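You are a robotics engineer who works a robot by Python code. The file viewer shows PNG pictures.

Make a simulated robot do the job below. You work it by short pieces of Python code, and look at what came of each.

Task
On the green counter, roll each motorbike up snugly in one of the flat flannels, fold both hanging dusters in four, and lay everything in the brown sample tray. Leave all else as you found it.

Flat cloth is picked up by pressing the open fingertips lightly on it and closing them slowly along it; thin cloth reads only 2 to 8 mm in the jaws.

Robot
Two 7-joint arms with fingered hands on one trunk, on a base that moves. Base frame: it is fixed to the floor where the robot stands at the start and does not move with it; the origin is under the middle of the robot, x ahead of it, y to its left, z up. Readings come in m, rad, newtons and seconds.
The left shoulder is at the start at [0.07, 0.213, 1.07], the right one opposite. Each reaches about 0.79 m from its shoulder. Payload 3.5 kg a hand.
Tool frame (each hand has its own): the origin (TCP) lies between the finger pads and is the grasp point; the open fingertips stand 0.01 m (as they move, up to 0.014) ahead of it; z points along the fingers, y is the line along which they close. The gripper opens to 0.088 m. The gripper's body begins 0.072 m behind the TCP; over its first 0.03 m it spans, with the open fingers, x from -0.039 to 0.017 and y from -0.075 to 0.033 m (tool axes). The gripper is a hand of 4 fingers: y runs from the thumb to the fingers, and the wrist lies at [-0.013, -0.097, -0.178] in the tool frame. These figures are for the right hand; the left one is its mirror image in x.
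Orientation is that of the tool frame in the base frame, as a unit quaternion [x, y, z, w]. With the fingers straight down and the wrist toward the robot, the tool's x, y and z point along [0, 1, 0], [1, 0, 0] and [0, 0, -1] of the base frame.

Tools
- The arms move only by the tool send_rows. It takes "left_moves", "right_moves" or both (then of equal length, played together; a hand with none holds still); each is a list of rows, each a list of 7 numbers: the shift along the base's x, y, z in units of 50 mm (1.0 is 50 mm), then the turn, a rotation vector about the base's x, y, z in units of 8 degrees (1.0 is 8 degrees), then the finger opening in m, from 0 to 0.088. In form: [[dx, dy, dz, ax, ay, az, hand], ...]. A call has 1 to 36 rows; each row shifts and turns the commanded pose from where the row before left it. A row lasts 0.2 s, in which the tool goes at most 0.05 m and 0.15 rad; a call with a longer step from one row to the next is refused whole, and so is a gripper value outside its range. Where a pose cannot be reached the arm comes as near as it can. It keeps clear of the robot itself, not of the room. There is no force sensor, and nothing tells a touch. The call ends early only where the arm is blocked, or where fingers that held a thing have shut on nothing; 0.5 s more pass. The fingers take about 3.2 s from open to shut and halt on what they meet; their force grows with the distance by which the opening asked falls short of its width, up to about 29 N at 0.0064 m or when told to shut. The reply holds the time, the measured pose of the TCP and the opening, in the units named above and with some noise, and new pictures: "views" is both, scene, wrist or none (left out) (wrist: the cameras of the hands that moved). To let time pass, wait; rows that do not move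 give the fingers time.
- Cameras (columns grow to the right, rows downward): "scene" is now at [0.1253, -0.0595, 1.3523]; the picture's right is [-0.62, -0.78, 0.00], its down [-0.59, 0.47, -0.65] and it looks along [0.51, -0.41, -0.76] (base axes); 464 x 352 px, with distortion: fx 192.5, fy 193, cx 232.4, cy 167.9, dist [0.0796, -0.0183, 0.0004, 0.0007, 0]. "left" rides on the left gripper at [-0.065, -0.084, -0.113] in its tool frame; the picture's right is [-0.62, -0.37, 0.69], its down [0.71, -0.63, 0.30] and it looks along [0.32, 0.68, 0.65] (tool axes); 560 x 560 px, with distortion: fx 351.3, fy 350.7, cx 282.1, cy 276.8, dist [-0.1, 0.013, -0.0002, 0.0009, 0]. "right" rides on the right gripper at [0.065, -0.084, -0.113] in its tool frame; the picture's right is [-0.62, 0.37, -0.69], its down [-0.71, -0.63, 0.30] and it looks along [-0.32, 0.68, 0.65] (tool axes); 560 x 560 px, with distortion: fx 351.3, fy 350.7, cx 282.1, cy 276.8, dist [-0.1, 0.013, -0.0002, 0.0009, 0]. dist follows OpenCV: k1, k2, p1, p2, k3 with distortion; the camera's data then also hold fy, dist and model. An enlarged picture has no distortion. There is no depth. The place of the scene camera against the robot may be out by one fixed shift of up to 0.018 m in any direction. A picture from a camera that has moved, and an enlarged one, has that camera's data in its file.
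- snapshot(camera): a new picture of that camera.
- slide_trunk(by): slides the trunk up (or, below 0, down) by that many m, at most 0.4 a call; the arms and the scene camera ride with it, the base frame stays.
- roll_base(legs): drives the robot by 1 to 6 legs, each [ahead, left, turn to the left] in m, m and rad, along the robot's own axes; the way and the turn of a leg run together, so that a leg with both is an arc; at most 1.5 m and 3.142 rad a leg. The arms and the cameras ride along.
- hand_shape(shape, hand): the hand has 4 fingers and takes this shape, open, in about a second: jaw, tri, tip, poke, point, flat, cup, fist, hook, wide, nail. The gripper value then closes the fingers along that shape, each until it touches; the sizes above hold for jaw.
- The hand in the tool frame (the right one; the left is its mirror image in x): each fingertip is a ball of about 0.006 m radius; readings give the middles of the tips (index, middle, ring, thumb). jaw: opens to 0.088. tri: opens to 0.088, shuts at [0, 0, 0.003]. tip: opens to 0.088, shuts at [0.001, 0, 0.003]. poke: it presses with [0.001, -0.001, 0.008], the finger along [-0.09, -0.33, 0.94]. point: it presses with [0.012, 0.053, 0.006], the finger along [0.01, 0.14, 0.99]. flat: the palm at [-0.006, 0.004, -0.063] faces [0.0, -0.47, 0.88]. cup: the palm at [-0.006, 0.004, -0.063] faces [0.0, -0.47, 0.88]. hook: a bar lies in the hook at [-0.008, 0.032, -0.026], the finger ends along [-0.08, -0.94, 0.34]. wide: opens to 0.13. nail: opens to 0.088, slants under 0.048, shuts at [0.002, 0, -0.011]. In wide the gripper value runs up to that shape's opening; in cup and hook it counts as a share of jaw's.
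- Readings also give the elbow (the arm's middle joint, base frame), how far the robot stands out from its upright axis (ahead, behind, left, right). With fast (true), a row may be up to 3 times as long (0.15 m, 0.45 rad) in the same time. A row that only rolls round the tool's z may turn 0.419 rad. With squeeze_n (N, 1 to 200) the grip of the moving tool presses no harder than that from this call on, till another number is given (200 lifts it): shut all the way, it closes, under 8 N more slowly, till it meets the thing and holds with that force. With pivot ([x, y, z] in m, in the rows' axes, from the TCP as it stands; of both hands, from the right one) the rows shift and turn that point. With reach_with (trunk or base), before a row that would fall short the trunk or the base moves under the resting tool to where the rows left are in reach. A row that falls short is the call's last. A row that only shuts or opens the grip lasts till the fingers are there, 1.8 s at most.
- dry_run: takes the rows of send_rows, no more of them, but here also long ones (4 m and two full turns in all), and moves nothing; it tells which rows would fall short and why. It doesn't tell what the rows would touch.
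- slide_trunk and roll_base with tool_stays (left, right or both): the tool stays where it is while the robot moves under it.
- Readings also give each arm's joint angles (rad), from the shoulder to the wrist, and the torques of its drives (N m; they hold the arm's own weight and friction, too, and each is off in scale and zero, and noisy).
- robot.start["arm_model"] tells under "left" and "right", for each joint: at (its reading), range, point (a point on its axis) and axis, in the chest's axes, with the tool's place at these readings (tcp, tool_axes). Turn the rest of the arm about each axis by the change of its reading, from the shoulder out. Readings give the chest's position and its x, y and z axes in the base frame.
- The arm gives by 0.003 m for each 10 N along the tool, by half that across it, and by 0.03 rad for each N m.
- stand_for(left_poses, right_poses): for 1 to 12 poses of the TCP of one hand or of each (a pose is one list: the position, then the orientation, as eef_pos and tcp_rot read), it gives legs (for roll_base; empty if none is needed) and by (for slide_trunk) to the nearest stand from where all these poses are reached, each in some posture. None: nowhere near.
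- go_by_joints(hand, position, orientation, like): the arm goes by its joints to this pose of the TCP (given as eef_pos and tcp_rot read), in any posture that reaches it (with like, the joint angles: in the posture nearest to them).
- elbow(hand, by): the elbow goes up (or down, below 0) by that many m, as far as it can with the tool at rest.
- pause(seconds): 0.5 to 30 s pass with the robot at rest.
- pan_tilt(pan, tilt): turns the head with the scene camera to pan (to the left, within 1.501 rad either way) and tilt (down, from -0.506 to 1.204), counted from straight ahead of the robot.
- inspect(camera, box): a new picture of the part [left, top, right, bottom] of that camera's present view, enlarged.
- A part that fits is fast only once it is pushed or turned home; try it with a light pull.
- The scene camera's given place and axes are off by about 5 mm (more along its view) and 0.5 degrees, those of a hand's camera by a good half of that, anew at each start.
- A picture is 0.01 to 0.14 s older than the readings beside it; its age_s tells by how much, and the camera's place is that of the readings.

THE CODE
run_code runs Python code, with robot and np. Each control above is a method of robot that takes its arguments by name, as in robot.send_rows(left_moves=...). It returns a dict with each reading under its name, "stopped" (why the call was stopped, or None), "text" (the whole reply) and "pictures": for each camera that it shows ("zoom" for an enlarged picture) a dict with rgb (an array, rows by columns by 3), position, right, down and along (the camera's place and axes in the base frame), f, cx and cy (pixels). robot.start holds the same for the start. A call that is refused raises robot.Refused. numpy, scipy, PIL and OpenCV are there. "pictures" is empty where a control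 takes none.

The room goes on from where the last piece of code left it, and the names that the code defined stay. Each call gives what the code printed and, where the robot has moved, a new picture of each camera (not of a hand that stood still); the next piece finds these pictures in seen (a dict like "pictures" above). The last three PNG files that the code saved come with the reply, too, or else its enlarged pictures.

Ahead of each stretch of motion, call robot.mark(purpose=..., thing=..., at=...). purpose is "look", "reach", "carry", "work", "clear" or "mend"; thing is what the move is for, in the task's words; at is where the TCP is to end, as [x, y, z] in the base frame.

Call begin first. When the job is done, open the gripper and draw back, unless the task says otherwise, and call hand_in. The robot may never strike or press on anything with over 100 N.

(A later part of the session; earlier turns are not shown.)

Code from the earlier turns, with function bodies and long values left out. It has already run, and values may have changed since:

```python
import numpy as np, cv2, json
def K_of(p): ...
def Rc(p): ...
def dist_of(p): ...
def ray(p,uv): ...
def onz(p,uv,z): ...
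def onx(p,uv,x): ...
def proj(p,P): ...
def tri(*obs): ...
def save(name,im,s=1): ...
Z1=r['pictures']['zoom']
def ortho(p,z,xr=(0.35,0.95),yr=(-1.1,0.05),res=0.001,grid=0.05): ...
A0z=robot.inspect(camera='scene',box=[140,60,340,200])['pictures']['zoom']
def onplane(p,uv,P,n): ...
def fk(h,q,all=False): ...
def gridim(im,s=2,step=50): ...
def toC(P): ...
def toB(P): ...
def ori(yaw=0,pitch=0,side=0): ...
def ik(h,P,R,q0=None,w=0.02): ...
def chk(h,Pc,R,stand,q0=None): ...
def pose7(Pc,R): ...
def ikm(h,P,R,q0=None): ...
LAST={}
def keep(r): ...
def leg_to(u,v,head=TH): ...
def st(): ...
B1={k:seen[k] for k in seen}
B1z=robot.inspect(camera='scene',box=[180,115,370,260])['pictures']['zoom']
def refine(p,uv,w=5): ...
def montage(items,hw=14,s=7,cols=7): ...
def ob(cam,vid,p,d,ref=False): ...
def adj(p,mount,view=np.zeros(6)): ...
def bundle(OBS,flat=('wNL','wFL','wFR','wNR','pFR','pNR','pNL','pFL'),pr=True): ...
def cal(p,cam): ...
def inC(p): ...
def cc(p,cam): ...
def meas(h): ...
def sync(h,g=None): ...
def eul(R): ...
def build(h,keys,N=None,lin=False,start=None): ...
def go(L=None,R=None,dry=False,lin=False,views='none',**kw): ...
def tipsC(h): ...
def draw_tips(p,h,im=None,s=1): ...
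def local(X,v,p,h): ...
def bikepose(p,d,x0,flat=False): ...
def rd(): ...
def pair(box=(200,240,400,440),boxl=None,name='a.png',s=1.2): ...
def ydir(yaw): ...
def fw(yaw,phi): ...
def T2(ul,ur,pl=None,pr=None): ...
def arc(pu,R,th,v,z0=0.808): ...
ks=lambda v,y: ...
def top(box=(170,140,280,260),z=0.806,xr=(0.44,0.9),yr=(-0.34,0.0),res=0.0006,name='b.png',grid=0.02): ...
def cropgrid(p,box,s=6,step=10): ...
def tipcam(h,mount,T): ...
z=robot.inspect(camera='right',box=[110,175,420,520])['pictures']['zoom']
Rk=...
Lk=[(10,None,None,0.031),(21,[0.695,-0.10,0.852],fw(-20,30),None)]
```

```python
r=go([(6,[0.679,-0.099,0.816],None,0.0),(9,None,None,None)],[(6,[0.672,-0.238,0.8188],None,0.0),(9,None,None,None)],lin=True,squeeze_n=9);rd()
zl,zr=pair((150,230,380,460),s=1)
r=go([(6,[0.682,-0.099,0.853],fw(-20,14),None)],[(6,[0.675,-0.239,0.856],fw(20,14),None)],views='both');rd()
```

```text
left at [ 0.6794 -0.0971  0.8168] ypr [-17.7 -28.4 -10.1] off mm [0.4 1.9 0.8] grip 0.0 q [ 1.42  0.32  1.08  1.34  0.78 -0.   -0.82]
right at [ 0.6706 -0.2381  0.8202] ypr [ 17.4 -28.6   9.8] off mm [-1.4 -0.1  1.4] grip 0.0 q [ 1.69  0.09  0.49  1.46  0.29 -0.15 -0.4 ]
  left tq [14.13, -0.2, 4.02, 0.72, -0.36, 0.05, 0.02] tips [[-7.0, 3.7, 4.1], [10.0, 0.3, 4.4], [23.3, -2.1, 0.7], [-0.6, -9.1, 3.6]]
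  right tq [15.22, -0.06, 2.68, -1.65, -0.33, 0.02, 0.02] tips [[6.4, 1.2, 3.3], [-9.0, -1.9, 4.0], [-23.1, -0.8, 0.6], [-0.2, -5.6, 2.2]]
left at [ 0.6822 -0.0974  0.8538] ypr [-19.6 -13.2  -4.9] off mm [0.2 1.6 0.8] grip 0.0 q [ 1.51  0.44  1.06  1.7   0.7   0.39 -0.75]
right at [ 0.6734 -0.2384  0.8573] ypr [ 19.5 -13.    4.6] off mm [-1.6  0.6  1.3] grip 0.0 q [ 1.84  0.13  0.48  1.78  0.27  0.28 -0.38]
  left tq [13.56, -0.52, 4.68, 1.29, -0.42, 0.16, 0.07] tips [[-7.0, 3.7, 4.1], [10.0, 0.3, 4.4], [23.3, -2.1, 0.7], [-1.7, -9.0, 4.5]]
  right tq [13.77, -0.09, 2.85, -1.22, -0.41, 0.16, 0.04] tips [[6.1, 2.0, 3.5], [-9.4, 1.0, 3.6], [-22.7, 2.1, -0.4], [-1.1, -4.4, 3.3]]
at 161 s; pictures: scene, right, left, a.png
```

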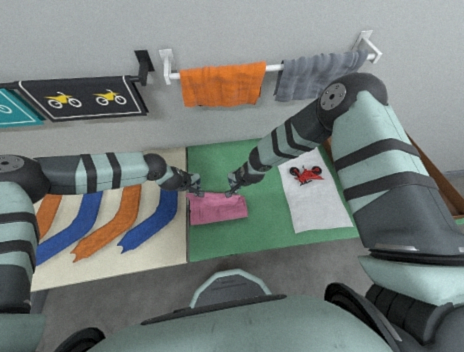

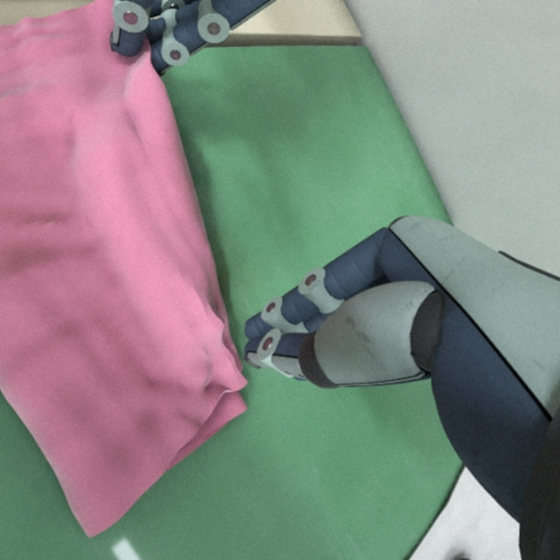

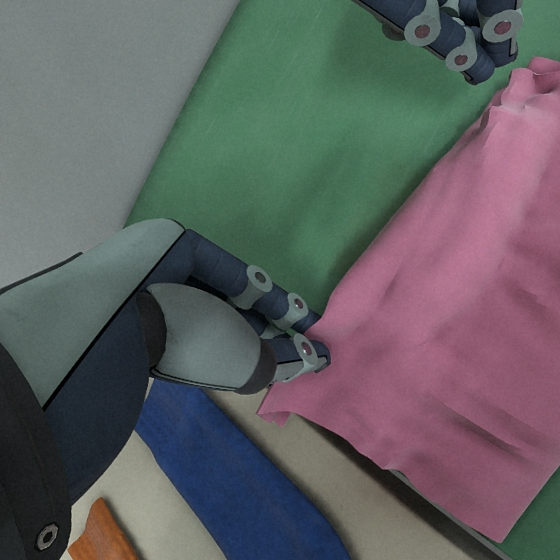

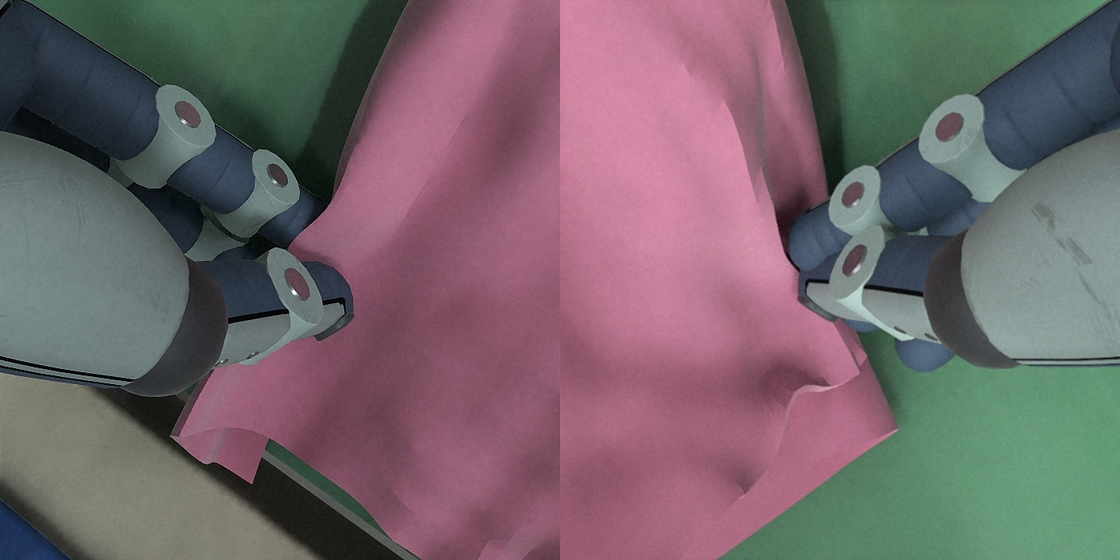

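```python
zr=robot.inspect(camera='right',box=[100,180,340,440])['pictures']['zoom']
zl=robot.inspect(camera='left',box=[330,30,559,290])['pictures']['zoom']
save('a.png',np.hstack([gridim(zl['rgb'],1.2),gridim(zr['rgb'],1.2)]))
zs=top(box=(180,170,265,235),z=0.825,xr=(0.54,0.74),yr=(-0.32,-0.02),res=0.0004)
```

```text
at 164 s; pictures: a.png, b.png
```

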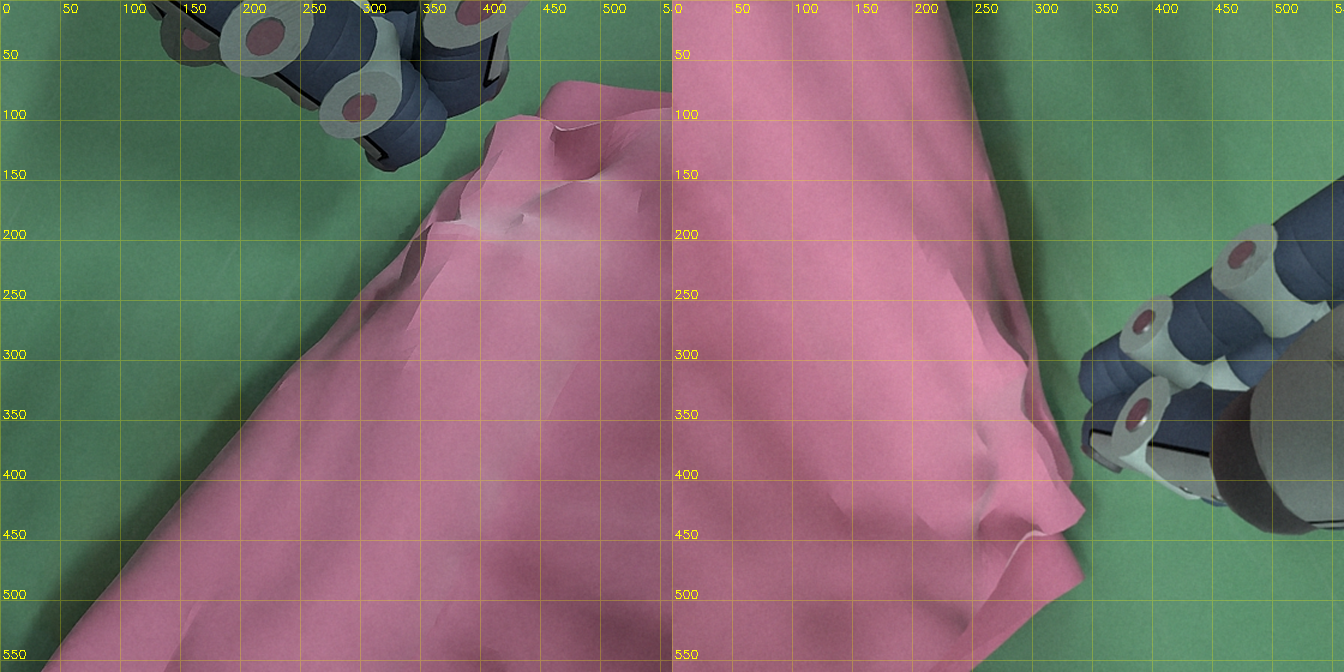

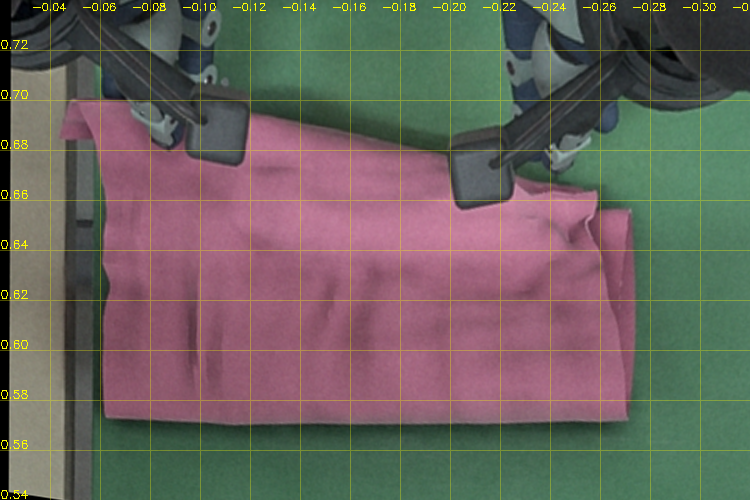

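```python
r=go([(8,[0.673,-0.098,0.876],fw(-20,6),None)],[(8,[0.694,-0.229,0.85],fw(20,42),0.04),(13,[0.678,-0.226,0.833],fw(20,42),None)],views='none');rd()
zl=robot.inspect(camera='left',box=[300,0,559,300])['pictures']['zoom'];zr=robot.inspect(camera='right',box=[80,180,380,480])['pictures']['zoom']
save('a.png',np.hstack([zl['rgb'],zr['rgb']]),1.2)
```

```text
left at [ 0.6732 -0.096   0.8768] ypr [-20.   -5.8  -2.2] off mm [0.2 2.  0.8] grip 0.0 q [ 1.54  0.5   1.07  1.88  0.7   0.6  -0.72]
right at [ 0.6765 -0.2252  0.8346] ypr [ 15.1 -40.5  13.3] off mm [-1.5  0.8  1.6] grip 0.039 q [ 1.64  0.02  0.49  1.2   0.33 -0.54 -0.38]
  left tq [12.66, -0.19, 4.77, 1.43, -0.55, 0.35, 0.05] tips [[-7.0, 3.7, 4.1], [10.0, 0.3, 4.4], [23.3, -2.1, 0.7], [-1.7, -9.0, 4.5]]
  right tq [15.83, -0.42, 2.65, -2.18, -0.35, -0.05, 0.02] tips [[5.1, 26.2, 4.2], [-9.2, 26.1, 4.3], [-23.7, 26.1, 0.1], [-0.6, -26.1, 2.4]]
at 169 s; pictures: scene, right, left, a.png
```

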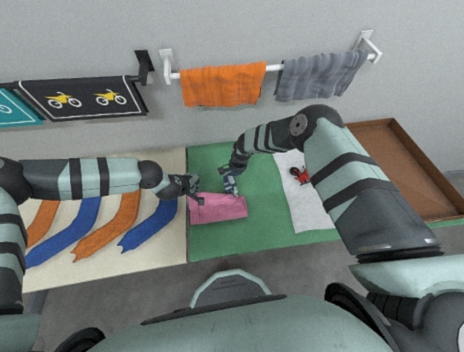

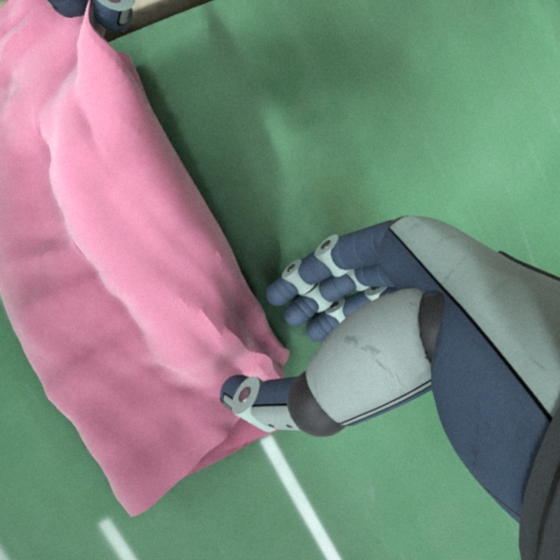

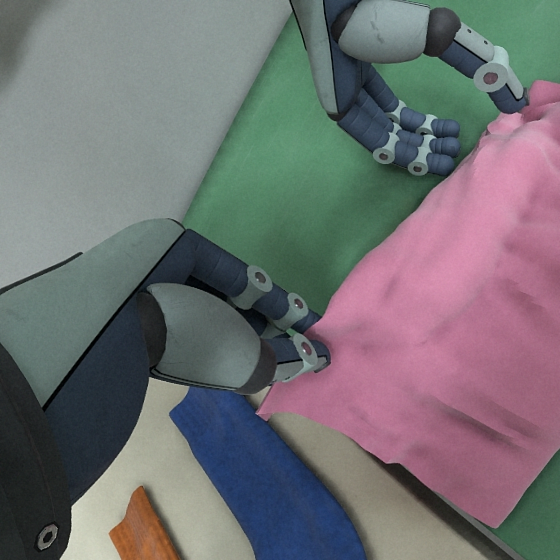

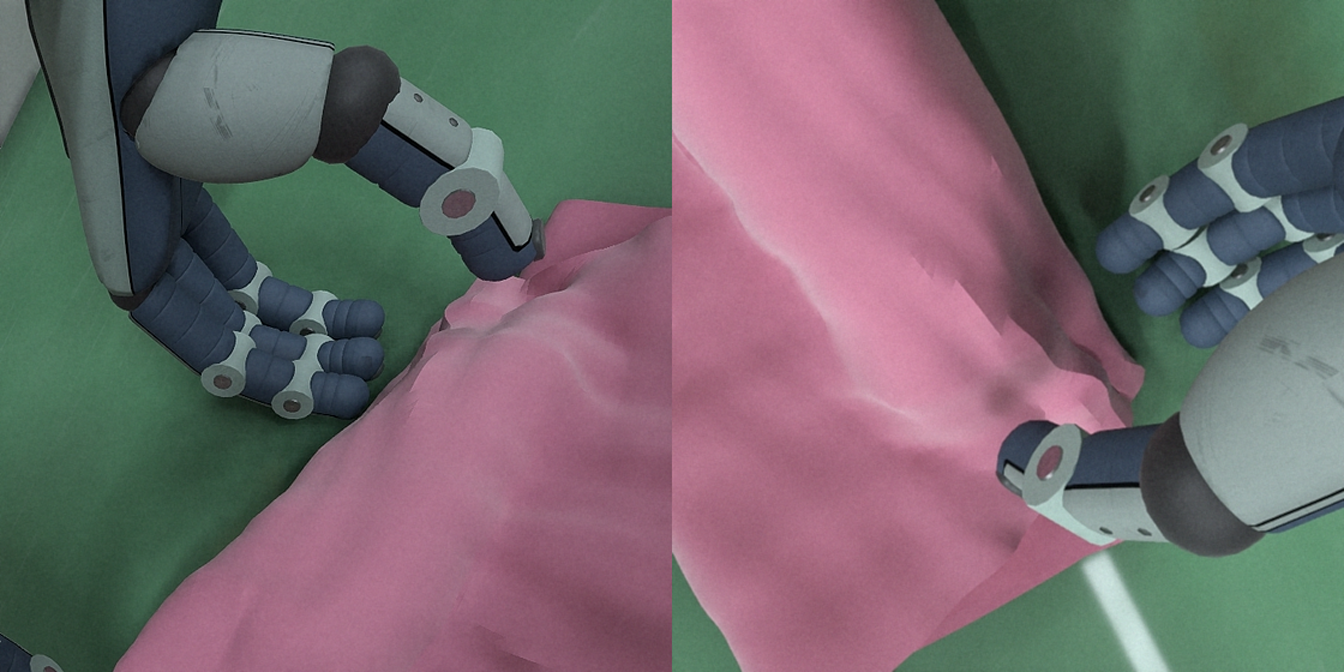

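```python
zr=robot.inspect(camera='right',box=[195,280,305,390])['pictures']['zoom']
zr2=robot.inspect(camera='right',box=[50,0,210,160])['pictures']['zoom']
zl=robot.inspect(camera='left',box=[235,340,335,440])['pictures']['zoom']
save('a.png',np.hstack([zl['rgb'],zr2['rgb'],zr['rgb']]),0.9)
p=cc(seen['right'],'right')
for z_ in (0.805,0.815,0.825,0.835): print(z_,onz(p,(288,355),z_),onz(p,(213,215),z_),onz(p,(130,62),z_))
zs=top(box=(180,170,265,235),z=0.825,xr=(0.54,0.74),yr=(-0.32,-0.02),res=0.0004)
```

```text
0.805 [ 0.6816 -0.2437  0.805 ] [ 0.6804 -0.1611  0.805 ] [ 0.6777 -0.0703  0.805 ]
0.815 [ 0.6814 -0.2408  0.815 ] [ 0.6802 -0.1628  0.815 ] [ 0.6776 -0.0769  0.815 ]
0.825 [ 0.6811 -0.238   0.825 ] [ 0.68   -0.1645  0.825 ] [ 0.6775 -0.0836  0.825 ]
0.835 [ 0.6808 -0.2351  0.835 ] [ 0.6798 -0.1661  0.835 ] [ 0.6775 -0.0903  0.835 ]
at 169 s; pictures: a.png, b.png
```

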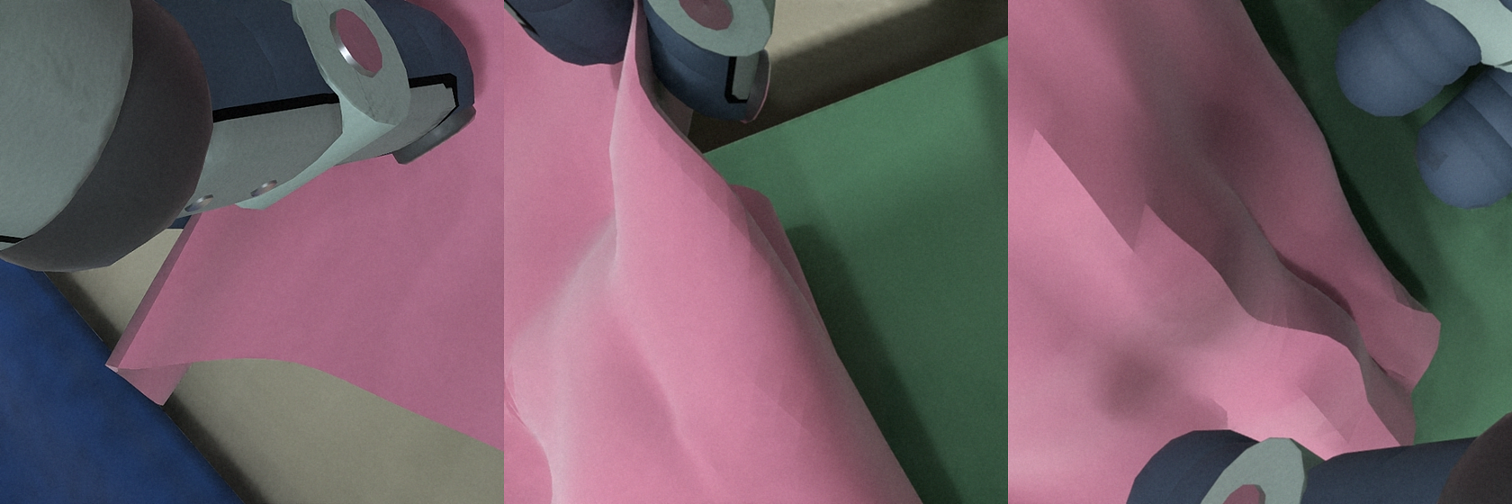

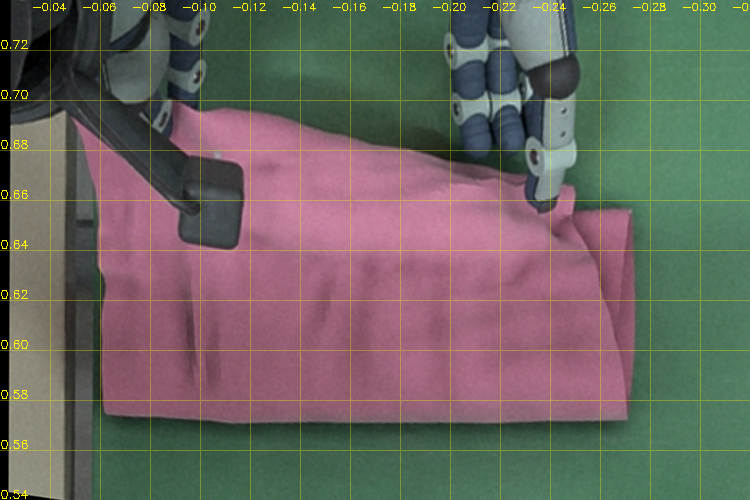

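```python
r=go(None,[(2,[0.677,-0.227,0.8272],None,None),(5,[0.663,-0.229,0.8272],None,None),(11,[0.663,-0.229,0.827],None,0.0),(14,None,None,None)],lin=True,squeeze_n=9);rd()
zr=robot.inspect(camera='right',box=[150,230,380,460])['pictures']['zoom'];save('a.png',zr['rgb'])
r=go([(7,[0.677,-0.097,0.870],fw(-20,4),None)],[(7,[0.668,-0.234,0.866],fw(20,16),None)],views='both');rd()
```

```text
right at [ 0.662  -0.2282  0.8289] ypr [ 15.2 -40.3  13.2] off mm [-1.   0.8  1.9] grip 0.0 q [ 1.65  0.04  0.49  1.28  0.32 -0.48 -0.38]
  left tq [12.6, 0.21, 4.62, 1.22, -0.48, 0.39, 0.02] tips [[-7.0, 3.7, 4.1], [10.0, 0.3, 4.4], [23.3, -2.1, 0.7], [-1.7, -9.0, 4.5]]
  right tq [15.72, 0.42, 2.44, -1.96, -0.19, -0.11, -0.03] tips [[6.0, 3.3, 4.3], [-10.4, 1.8, 3.9], [-23.3, -2.0, -0.5], [0.1, -7.0, 3.8]]
left at [ 0.6767 -0.0956  0.8709] ypr [-20.   -3.9  -1.6] off mm [-0.3  1.4  0.9] grip 0.0 q [ 1.52  0.51  1.05  1.87  0.64  0.64 -0.76]
right at [ 0.6669 -0.2336  0.8679] ypr [ 19.2 -15.    5.4] off mm [-1.1  0.4  1.9] grip 0.0 q [ 1.86  0.14  0.52  1.8   0.31  0.24 -0.36]
  left tq [12.22, -0.08, 4.5, 1.48, -0.44, 0.4, 0.05] tips [[-7.0, 3.7, 4.1], [10.0, 0.3, 4.4], [23.3, -2.1, 0.7], [-1.7, -9.0, 4.5]]
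  right tq [14.1, 0.22, 2.45, -1.18, -0.37, 0.33, -0.05] tips [[6.0, 3.3, 4.3], [-10.4, 1.8, 3.9], [-23.3, -2.0, -0.5], [0.4, -7.1, 3.5]]
at 176 s; pictures: scene, right, left, a.png
```

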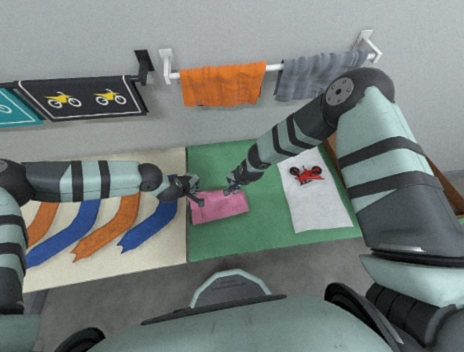

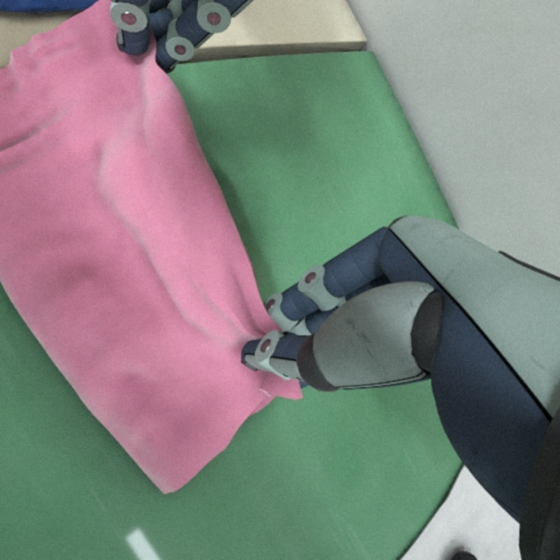

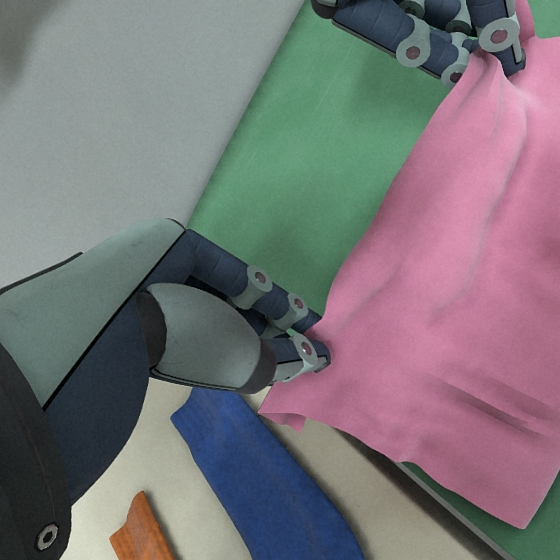

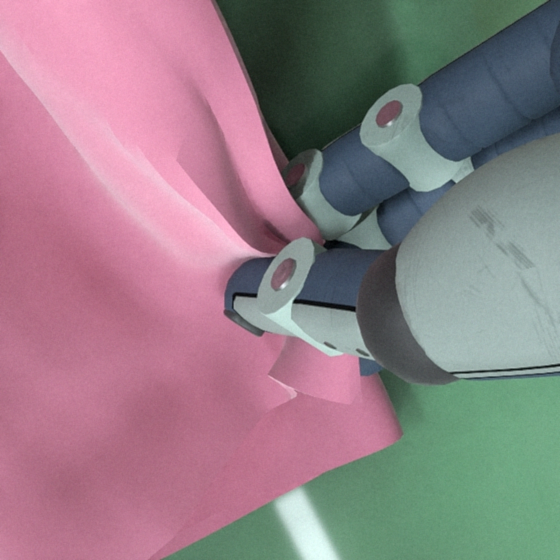

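```python
Lk=[(8,[0.688,-0.097,0.858],fw(-20,-30),None),(13,[0.690,-0.097,0.830],fw(-20,-30),None)]
Rk=[(8,[0.680,-0.239,0.858],fw(20,-30),None),(13,[0.681,-0.241,0.831],fw(20,-30),None)]
r=go(Lk,Rk,views='wrist');rd()
zs=top(box=(180,170,265,235),z=0.82,xr=(0.54,0.74),yr=(-0.32,-0.02),res=0.0005)
```

```text
left at [ 0.6897 -0.0966  0.8313] ypr [-17.5  28.6   9.8] off mm [-0.3  0.4  1.3] grip 0.0 q [ 1.47  0.    0.16  1.76 -0.78  1.35 -1.2 ]
right at [ 0.6795 -0.2393  0.8329] ypr [ 17.3  28.6 -10. ] off mm [-1.5  1.7  1.9] grip 0.0 q [ 1.56 -0.15  0.2   1.84  0.03  1.43 -0.38]
  left tq [11.71, 1.25, -0.58, 0.77, -0.35, 1.16, -0.1] tips [[-6.6, 4.6, 3.8], [10.0, 0.3, 4.4], [23.3, -2.1, 0.7], [-0.9, -7.6, 4.3]]
  right tq [12.08, 0.97, -0.58, 0.52, 0.25, 0.5, -0.09] tips [[6.7, 5.4, 4.8], [-10.0, 1.6, 4.5], [-23.3, -2.0, -0.5], [0.1, -5.0, 2.3]]
at 179 s; pictures: scene, right, left, b.png
```

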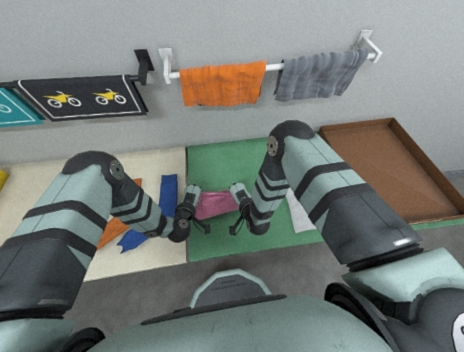

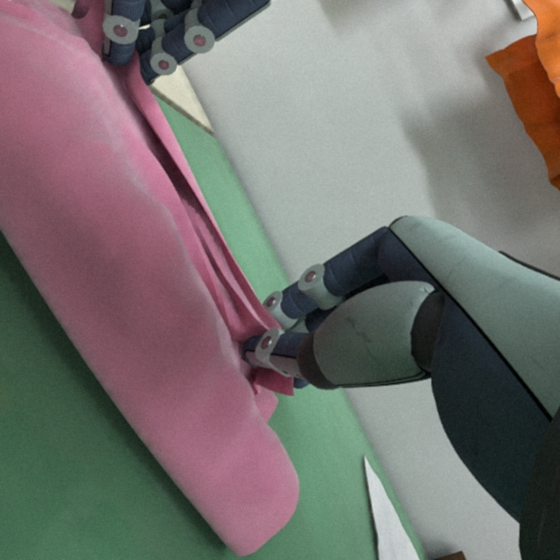

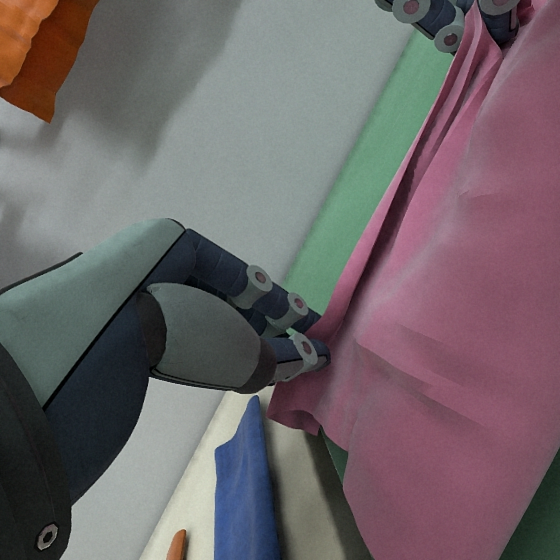

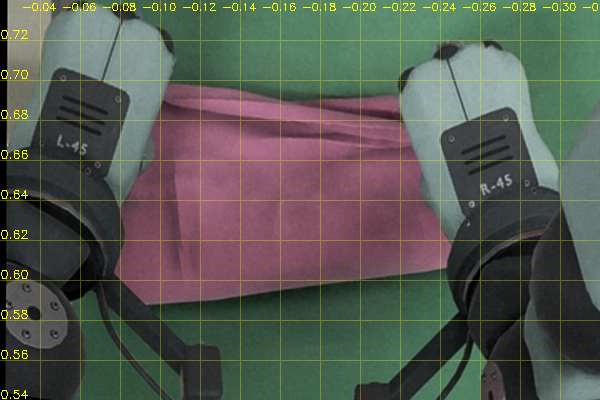

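```python
robot.mark(purpose='clear',thing='pink flannel',at=list(toB([0.72,-0.24,0.85])))
r=go([(6,[0.704,-0.100,0.842],fw(-20,-15),0.026)],[(6,[0.695,-0.238,0.843],fw(20,-15),0.026)],lin=True,views='wrist');rd()
zs=top(box=(180,170,265,235),z=0.82,xr=(0.54,0.76),yr=(-0.32,-0.02),res=0.0005)
```

```text
left at [ 0.7039 -0.0978  0.8427] ypr [-19.5  14.    5.1] off mm [-0.1  2.2  0.7] grip 0.0273 q [ 1.46  0.42  0.75  1.83 -0.02  0.99 -1.13]
right at [ 0.6935 -0.2372  0.8461] ypr [19.2 14.3 -5. ] off mm [-1.5  0.8  3.1] grip 0.0273 q [ 1.74 -0.05  0.29  1.87  0.09  1.01 -0.36]
  left tq [11.72, -0.44, 3.88, 1.55, -0.76, 0.32, 0.08] tips [[-4.9, 19.4, 3.1], [9.2, 19.2, 3.5], [23.3, 18.6, 0.2], [0.1, -19.6, 1.9]]
  right tq [13.6, 0.77, 1.89, -0.2, -0.18, 0.51, 0.04] tips [[6.0, 19.2, 2.8], [-8.8, 18.8, 2.9], [-22.5, 19.0, 0.2], [0.5, -20.0, 1.7]]
at 181 s; pictures: scene, right, left, b.png
```

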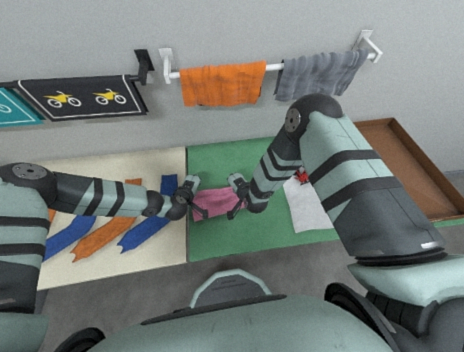

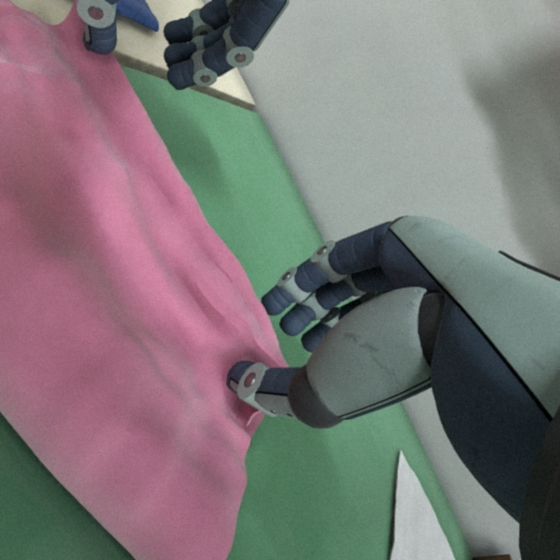

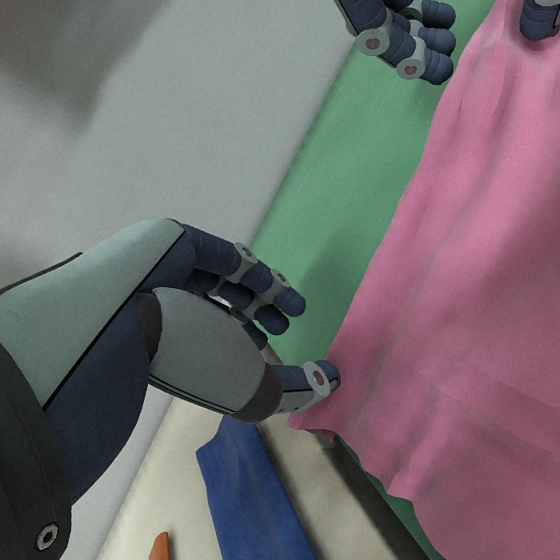

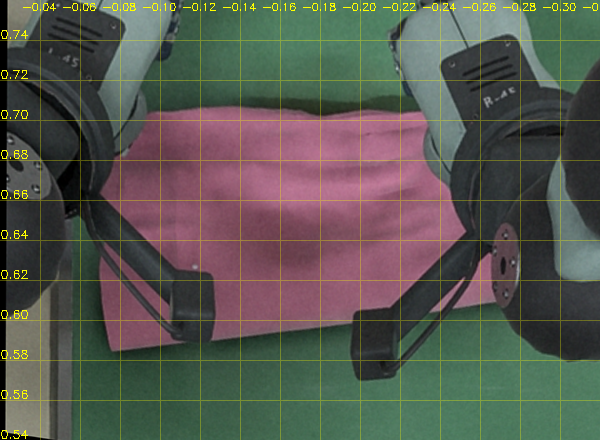

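```python
robot.mark(purpose='look',thing='pink flannel',at=list(toB([0.765,-0.33,0.865])))
r=go([(5,[0.715,-0.10,0.875],fw(-20,-8),None),(10,[0.73,-0.10,0.89],(-20,0,0),None)],[(4,[0.705,-0.243,0.872],fw(26,-12),None),(14,[0.755,-0.325,0.86],(88,0,0),None)],views='wrist')
z=robot.inspect(camera='right',box=[60,0,360,300])['pictures']['zoom'];save('a.png',z['rgb'],1.7)
zs=top(box=(180,170,265,235),z=0.82,xr=(0.54,0.76),yr=(-0.32,-0.02),res=0.0005)
```

```text
right max step 0.014 m 0.155 rad
Traceback (most recent call last):
  File "code91", line 3, in <module>
    r=go([(5,[0.715,-0.10,0.875],fw(-20,-8),None),(10,[0.73,-0.10,0.89],(-20,0,0),None)],[(4,[0.705,-0.243,0.872],fw(26,-12),None),(14,[0.755,-0.325,0.86],(88,0,0),None)],views='wrist')
  File "code15", line 33, in go
    r=keep(robot.send_rows(views=views,**a,**kw));CMD.update(end)
           ~~~~~~~~~~~~~~~^^^^^^^^^^^^^^^^^^^^^^
Refused: row 9 steps farther than a row can; nothing moved
at 181 s; pictures: scene
```

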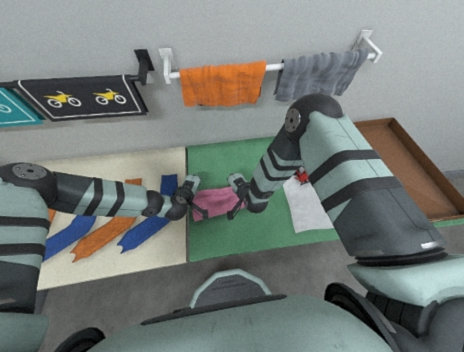

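```python
r=go([(5,[0.715,-0.10,0.875],fw(-20,-8),None),(10,[0.73,-0.10,0.89],(-20,0,0),None)],[(4,[0.705,-0.243,0.872],fw(26,-12),None),(15,[0.755,-0.325,0.86],(86,0,0),None)],views='wrist')
z=robot.inspect(camera='right',box=[60,0,360,300])['pictures']['zoom'];save('a.png',z['rgb'],1.7)
zs=top(box=(180,170,265,235),z=0.82,xr=(0.54,0.76),yr=(-0.32,-0.02),res=0.0005)
```

```text
left at [ 0.73   -0.0988  0.8906] ypr [-20.1  -0.3   0. ] off mm [0.  1.2 0.6] grip 0.0273 q [ 1.56  0.47  1.07  1.74  0.61  0.58 -0.83]
right at [ 0.7534 -0.3238  0.8617] ypr [86.  -0.1 -0. ] off mm [-1.6  1.2  1.7] grip 0.0273 q [ 1.61  0.11 -0.22  0.97 -0.98 -0.42 -1.1 ]
at 185 s; pictures: scene, right, left, a.png, b.png
```

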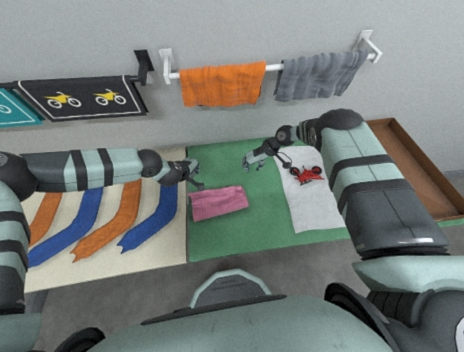

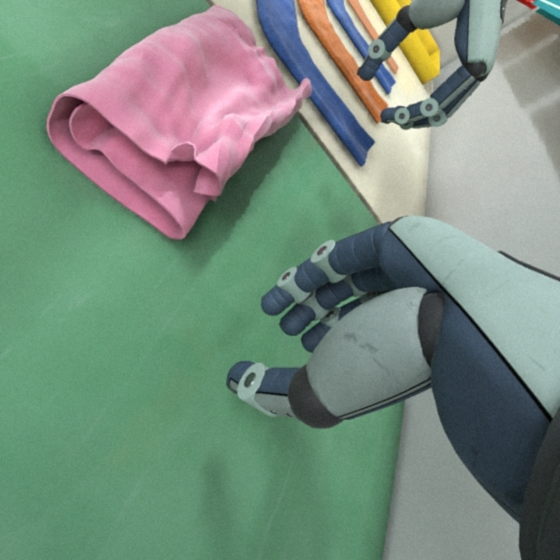

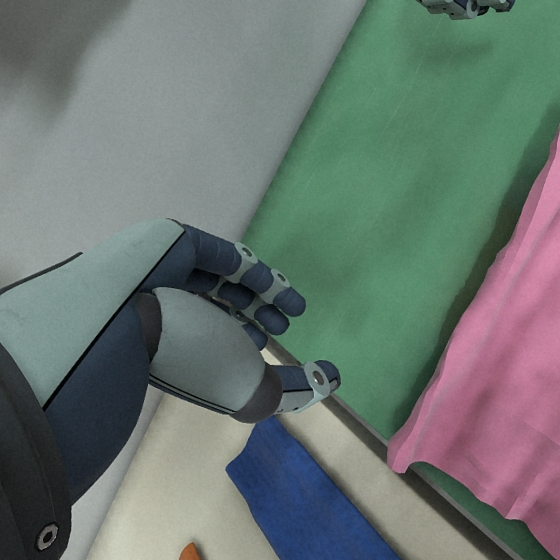

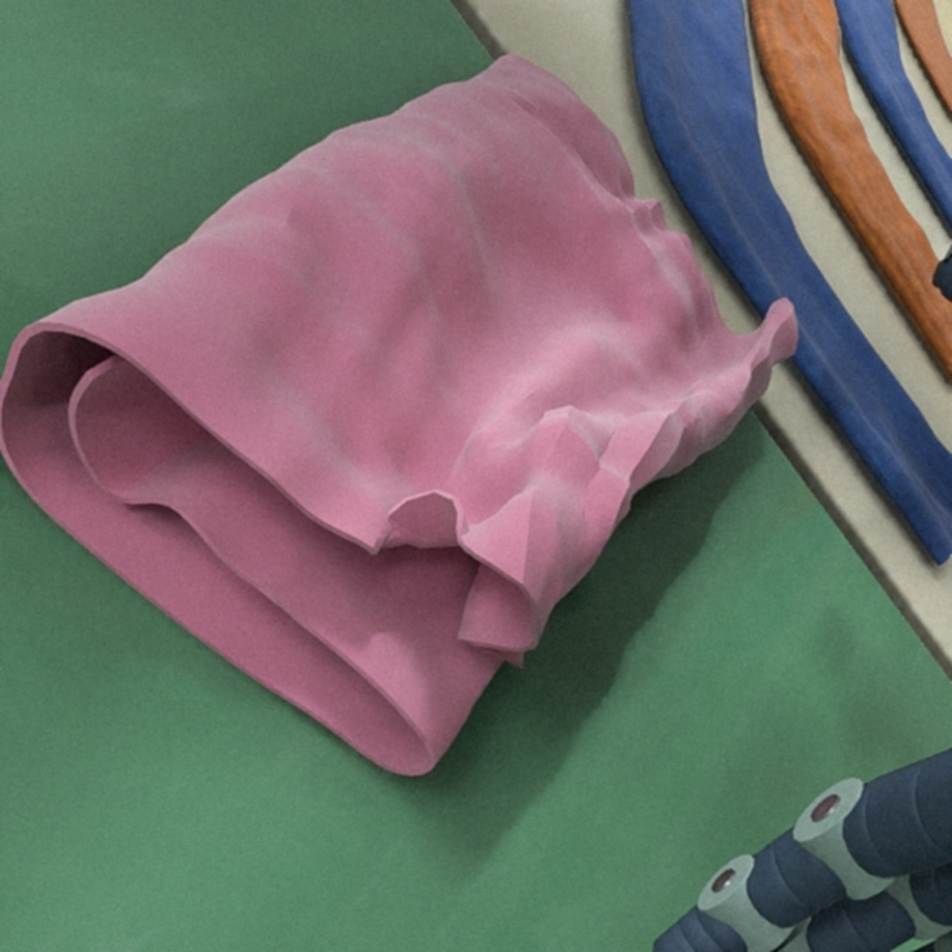

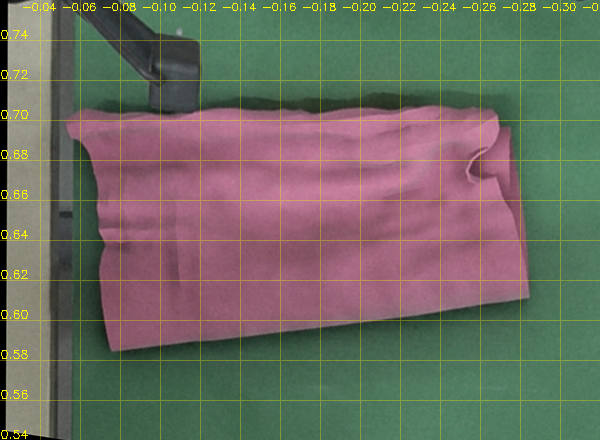

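```python
zt=robot.inspect(camera='scene',box=[300,100,463,240])['pictures']['zoom'];save('a.png',gridim(zt['rgb'],1.8))
print('rim far-left',tri((cc(B1['right'],'right'),(333,181)),(cc(B1z,'scene'),(346,28.5)),(cc(Z1,'scene'),(270,49))))
print('rim far-right',tri((cc(A0z,'scene'),(441,265)),(cc(Z1,'scene'),(374,18))))
for z_ in (0.803,0.84,0.85): print(z_,'near-left',onz(cc(B1['right'],'right'),(131,466),z_),onz(cc(B1['right'],'right'),(160,484),z_))
zs=top(box=(260,135,365,245),z=0.812,xr=(0.44,0.92),yr=(-0.74,-0.38),res=0.0007)
```

```text
rim far-left (array([ 0.937 , -0.6894,  0.8538]), [0.0012125050165339168, 0.003103216800492876, 0.0019353257142156691])
rim far-right (array([ 0.9848, -1.0951,  0.8196]), [0.001462003758975881, 0.0014620037589760091])
0.803 near-left [ 0.4806 -0.6885  0.803 ] [ 0.4816 -0.7195  0.803 ]
0.84 near-left [ 0.4757 -0.674   0.84  ] [ 0.4766 -0.7012  0.84  ]
0.85 near-left [ 0.4744 -0.67    0.85  ] [ 0.4752 -0.6963  0.85  ]
at 185 s; pictures: a.png, b.png
```

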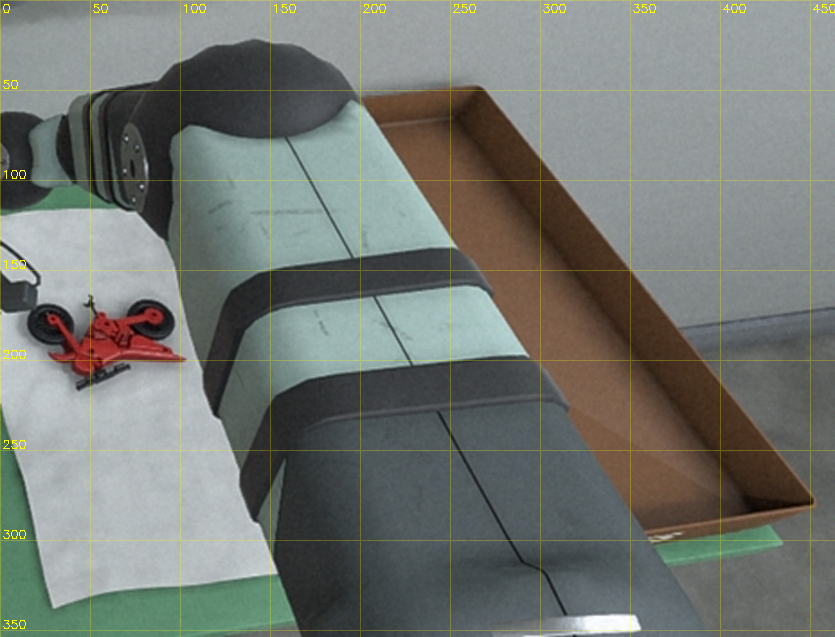

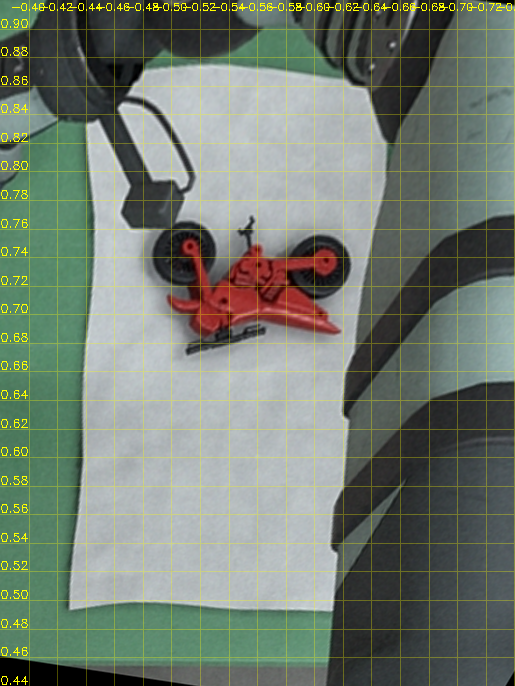

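```python
robot.mark(purpose='reach',thing='white flannel',at=list(toB([0.65,-0.543,0.83])))
r=go([(14,[0.77,-0.09,0.875],(-24,0,0),0.021)],[(14,[0.66,-0.245,0.885],(14,0,0),0.021)])
lg=leg_to(0.22,-0.548);print(lg)
r=keep(robot.roll_base(legs=[lg]));sync('left');sync('right');st()
zs=top(box=(160,140,280,260),z=0.81,xr=(0.44,0.92),yr=(-0.74,-0.36),res=0.0007)
```

```text
left at [ 0.7698 -0.088   0.8754] ypr [-24.1   0.2  -0.1] off mm [-0.2  2.   0.4] grip 0.0201 q [ 1.52  0.46  1.05  1.55  0.48  0.42 -1.02]
right at [ 0.6587 -0.2437  0.8874] ypr [14.3 -0.1  0.2] off mm [-1.3  1.3  2.4] grip 0.0207 q [ 2.01 -0.16  0.28  2.05  0.2   0.68  0.02]
[0.007443173999971367, -0.3817816844655472, 0.0050068911403118865]
left C [ 0.7774 -0.4632  0.8756] yaw/side/pitch [-23.4  -0.1   0.2] grip 0.0201 q [ 1.52  0.46  1.05  1.55  0.48  0.42 -1.02] elb [ 0.56 -0.22  1.23]
right C [ 0.6674 -0.6202  0.8875] yaw/side/pitch [14.9  0.2 -0.1] grip 0.0207 q [ 2.01 -0.16  0.28  2.05  0.2   0.68  0.02] elb [ 0.57 -0.7   1.36]
t 192.0 chest [ 0.2251 -0.5466  1.2592] base [0.1691, -0.5661, -0.085] out [0.61, 0.26, 0.4, 0.27]
at 192 s; pictures: scene, right, left, b.png
```

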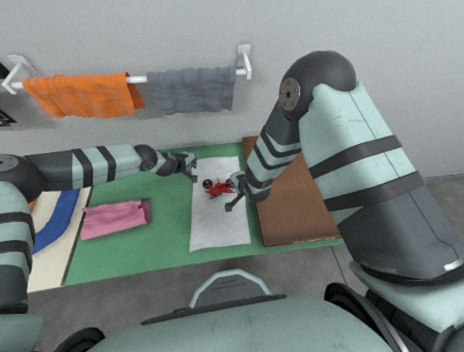

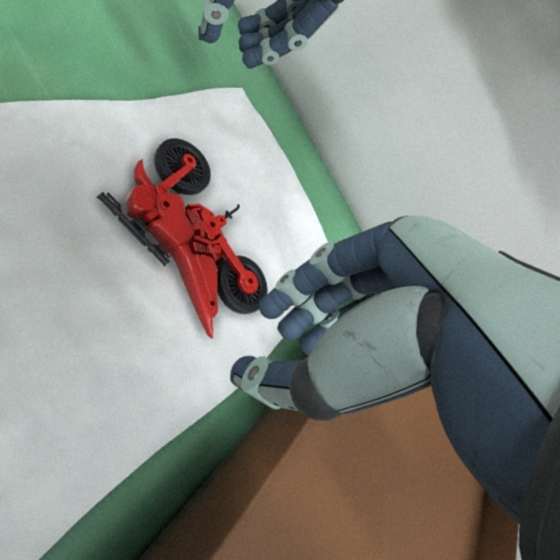

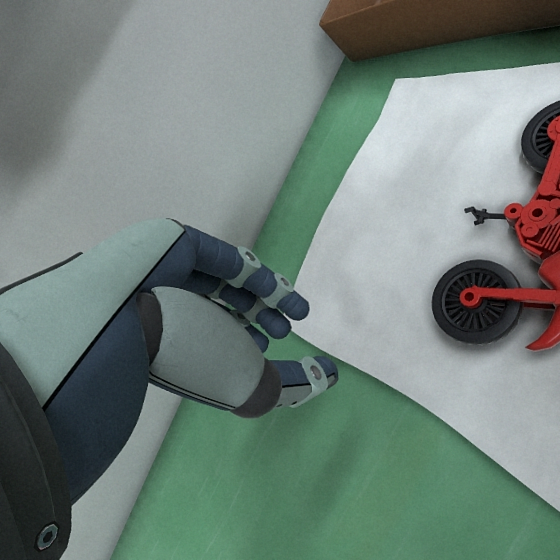

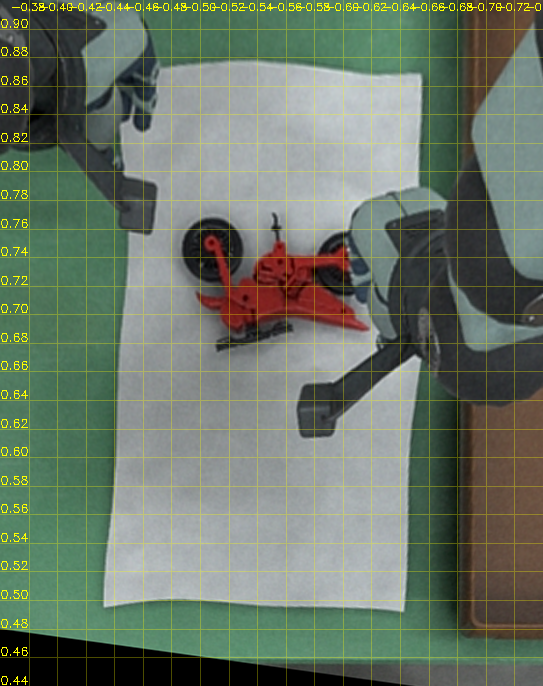

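```python
robot.mark(purpose='work',thing='red motorbike',at=list(toB([0.686,-0.543,0.816])))
Rk=[(6,[0.648,-0.548,0.845],(15,0,0),None),(9,[0.652,-0.545,0.8168],None,None),(15,[0.686,-0.543,0.8168],None,None)]
Lk=[(15,[0.835,-0.462,0.85],(-18,1,0),None)]
r=go(Lk,Rk);rd()
zs=top(box=(160,140,280,260),z=0.81,xr=(0.6,0.92),yr=(-0.74,-0.36),res=0.0007,name='a.png')
robot.mark(purpose='reach',thing='white flannel',at=list(toB([0.851,-0.632,0.81])))
Rk=[(4,[0.684,-0.546,0.85],None,None),(10,[0.79,-0.612,0.86],(14,1.3,0),None),(15,[0.85,-0.631,0.828],(14,1.5,0),None)]
Lk=[(8,None,None,None),(15,[0.852,-0.469,0.826],(-18,1.3,0),None)]
go(Lk,Rk,dry=True)
r=go(Lk,Rk,views='none');rd()
zl,zr=pair((170,230,390,450),name='b.png')
```

```text
left at [ 0.8346 -0.4618  0.8502] ypr [-18.2   1.    0. ] off mm [-0.4  0.2  0.2] grip 0.0201 q [ 1.44  0.31  1.05  1.2   0.44  0.3  -1.03]
right at [ 0.6862 -0.5437  0.8161] ypr [15.  -0.1  0.2] off mm [ 0.2 -0.7 -0.7] grip 0.0207 q [ 1.66 -0.16  0.52  1.65  0.46  0.63 -0.07]
  left tq [14.72, -0.33, 4.19, 0.16, -0.84, 0.34, 0.07] tips [[-5.1, 16.2, 4.4], [9.0, 16.2, 3.1], [24.0, 16.5, 0.5], [0.1, -16.7, 3.2]]
  right tq [13.87, -0.03, 3.05, -1.19, -0.01, 0.34, 0.05] tips [[5.3, 17.3, 3.7], [-9.2, 15.5, 2.8], [-23.1, 16.5, 0.7], [0.3, -16.7, 2.7]]
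left max step 0.006 m 0.001 rad
right max step 0.028 m 0.007 rad
every row is in reach
left fingertips at the last pose, as now bent (base frame): [[0.816, -0.56, 0.823], [0.822, -0.547, 0.824], [0.827, -0.535, 0.827], [0.787, -0.542, 0.823]]
right fingertips at the last pose, as now bent (base frame): [[0.802, -0.703, 0.825], [0.803, -0.717, 0.825], [0.806, -0.73, 0.828], [0.769, -0.713, 0.824]]
left at [ 0.8522 -0.469   0.8257] ypr [-18.2   1.    0. ] off mm [ 0.2  0.  -0.3] grip 0.0201 q [ 1.36  0.22  1.03  0.99  0.39  0.22 -1.05]
right at [ 0.8503 -0.6317  0.8275] ypr [14.1  1.5 -0. ] off mm [ 0.3 -0.7 -0.5] grip 0.0207 q [ 1.59 -0.    0.35  1.1   0.14  0.17 -0.37]
  left tq [15.16, -0.6, 3.61, -0.42, -0.82, 0.3, 0.06] tips [[-5.1, 16.2, 4.4], [9.0, 16.2, 3.1], [24.0, 16.5, 0.5], [0.1, -16.7, 3.2]]
  right tq [17.02, -0.19, 1.66, -3.23, -0.4, 0.39, 0.02] tips [[5.3, 17.3, 3.7], [-9.3, 17.1, 3.3], [-23.1, 16.5, 0.7], [0.3, -16.7, 2.7]]
at 199 s; pictures: scene, right, left, a.png, b.png
```

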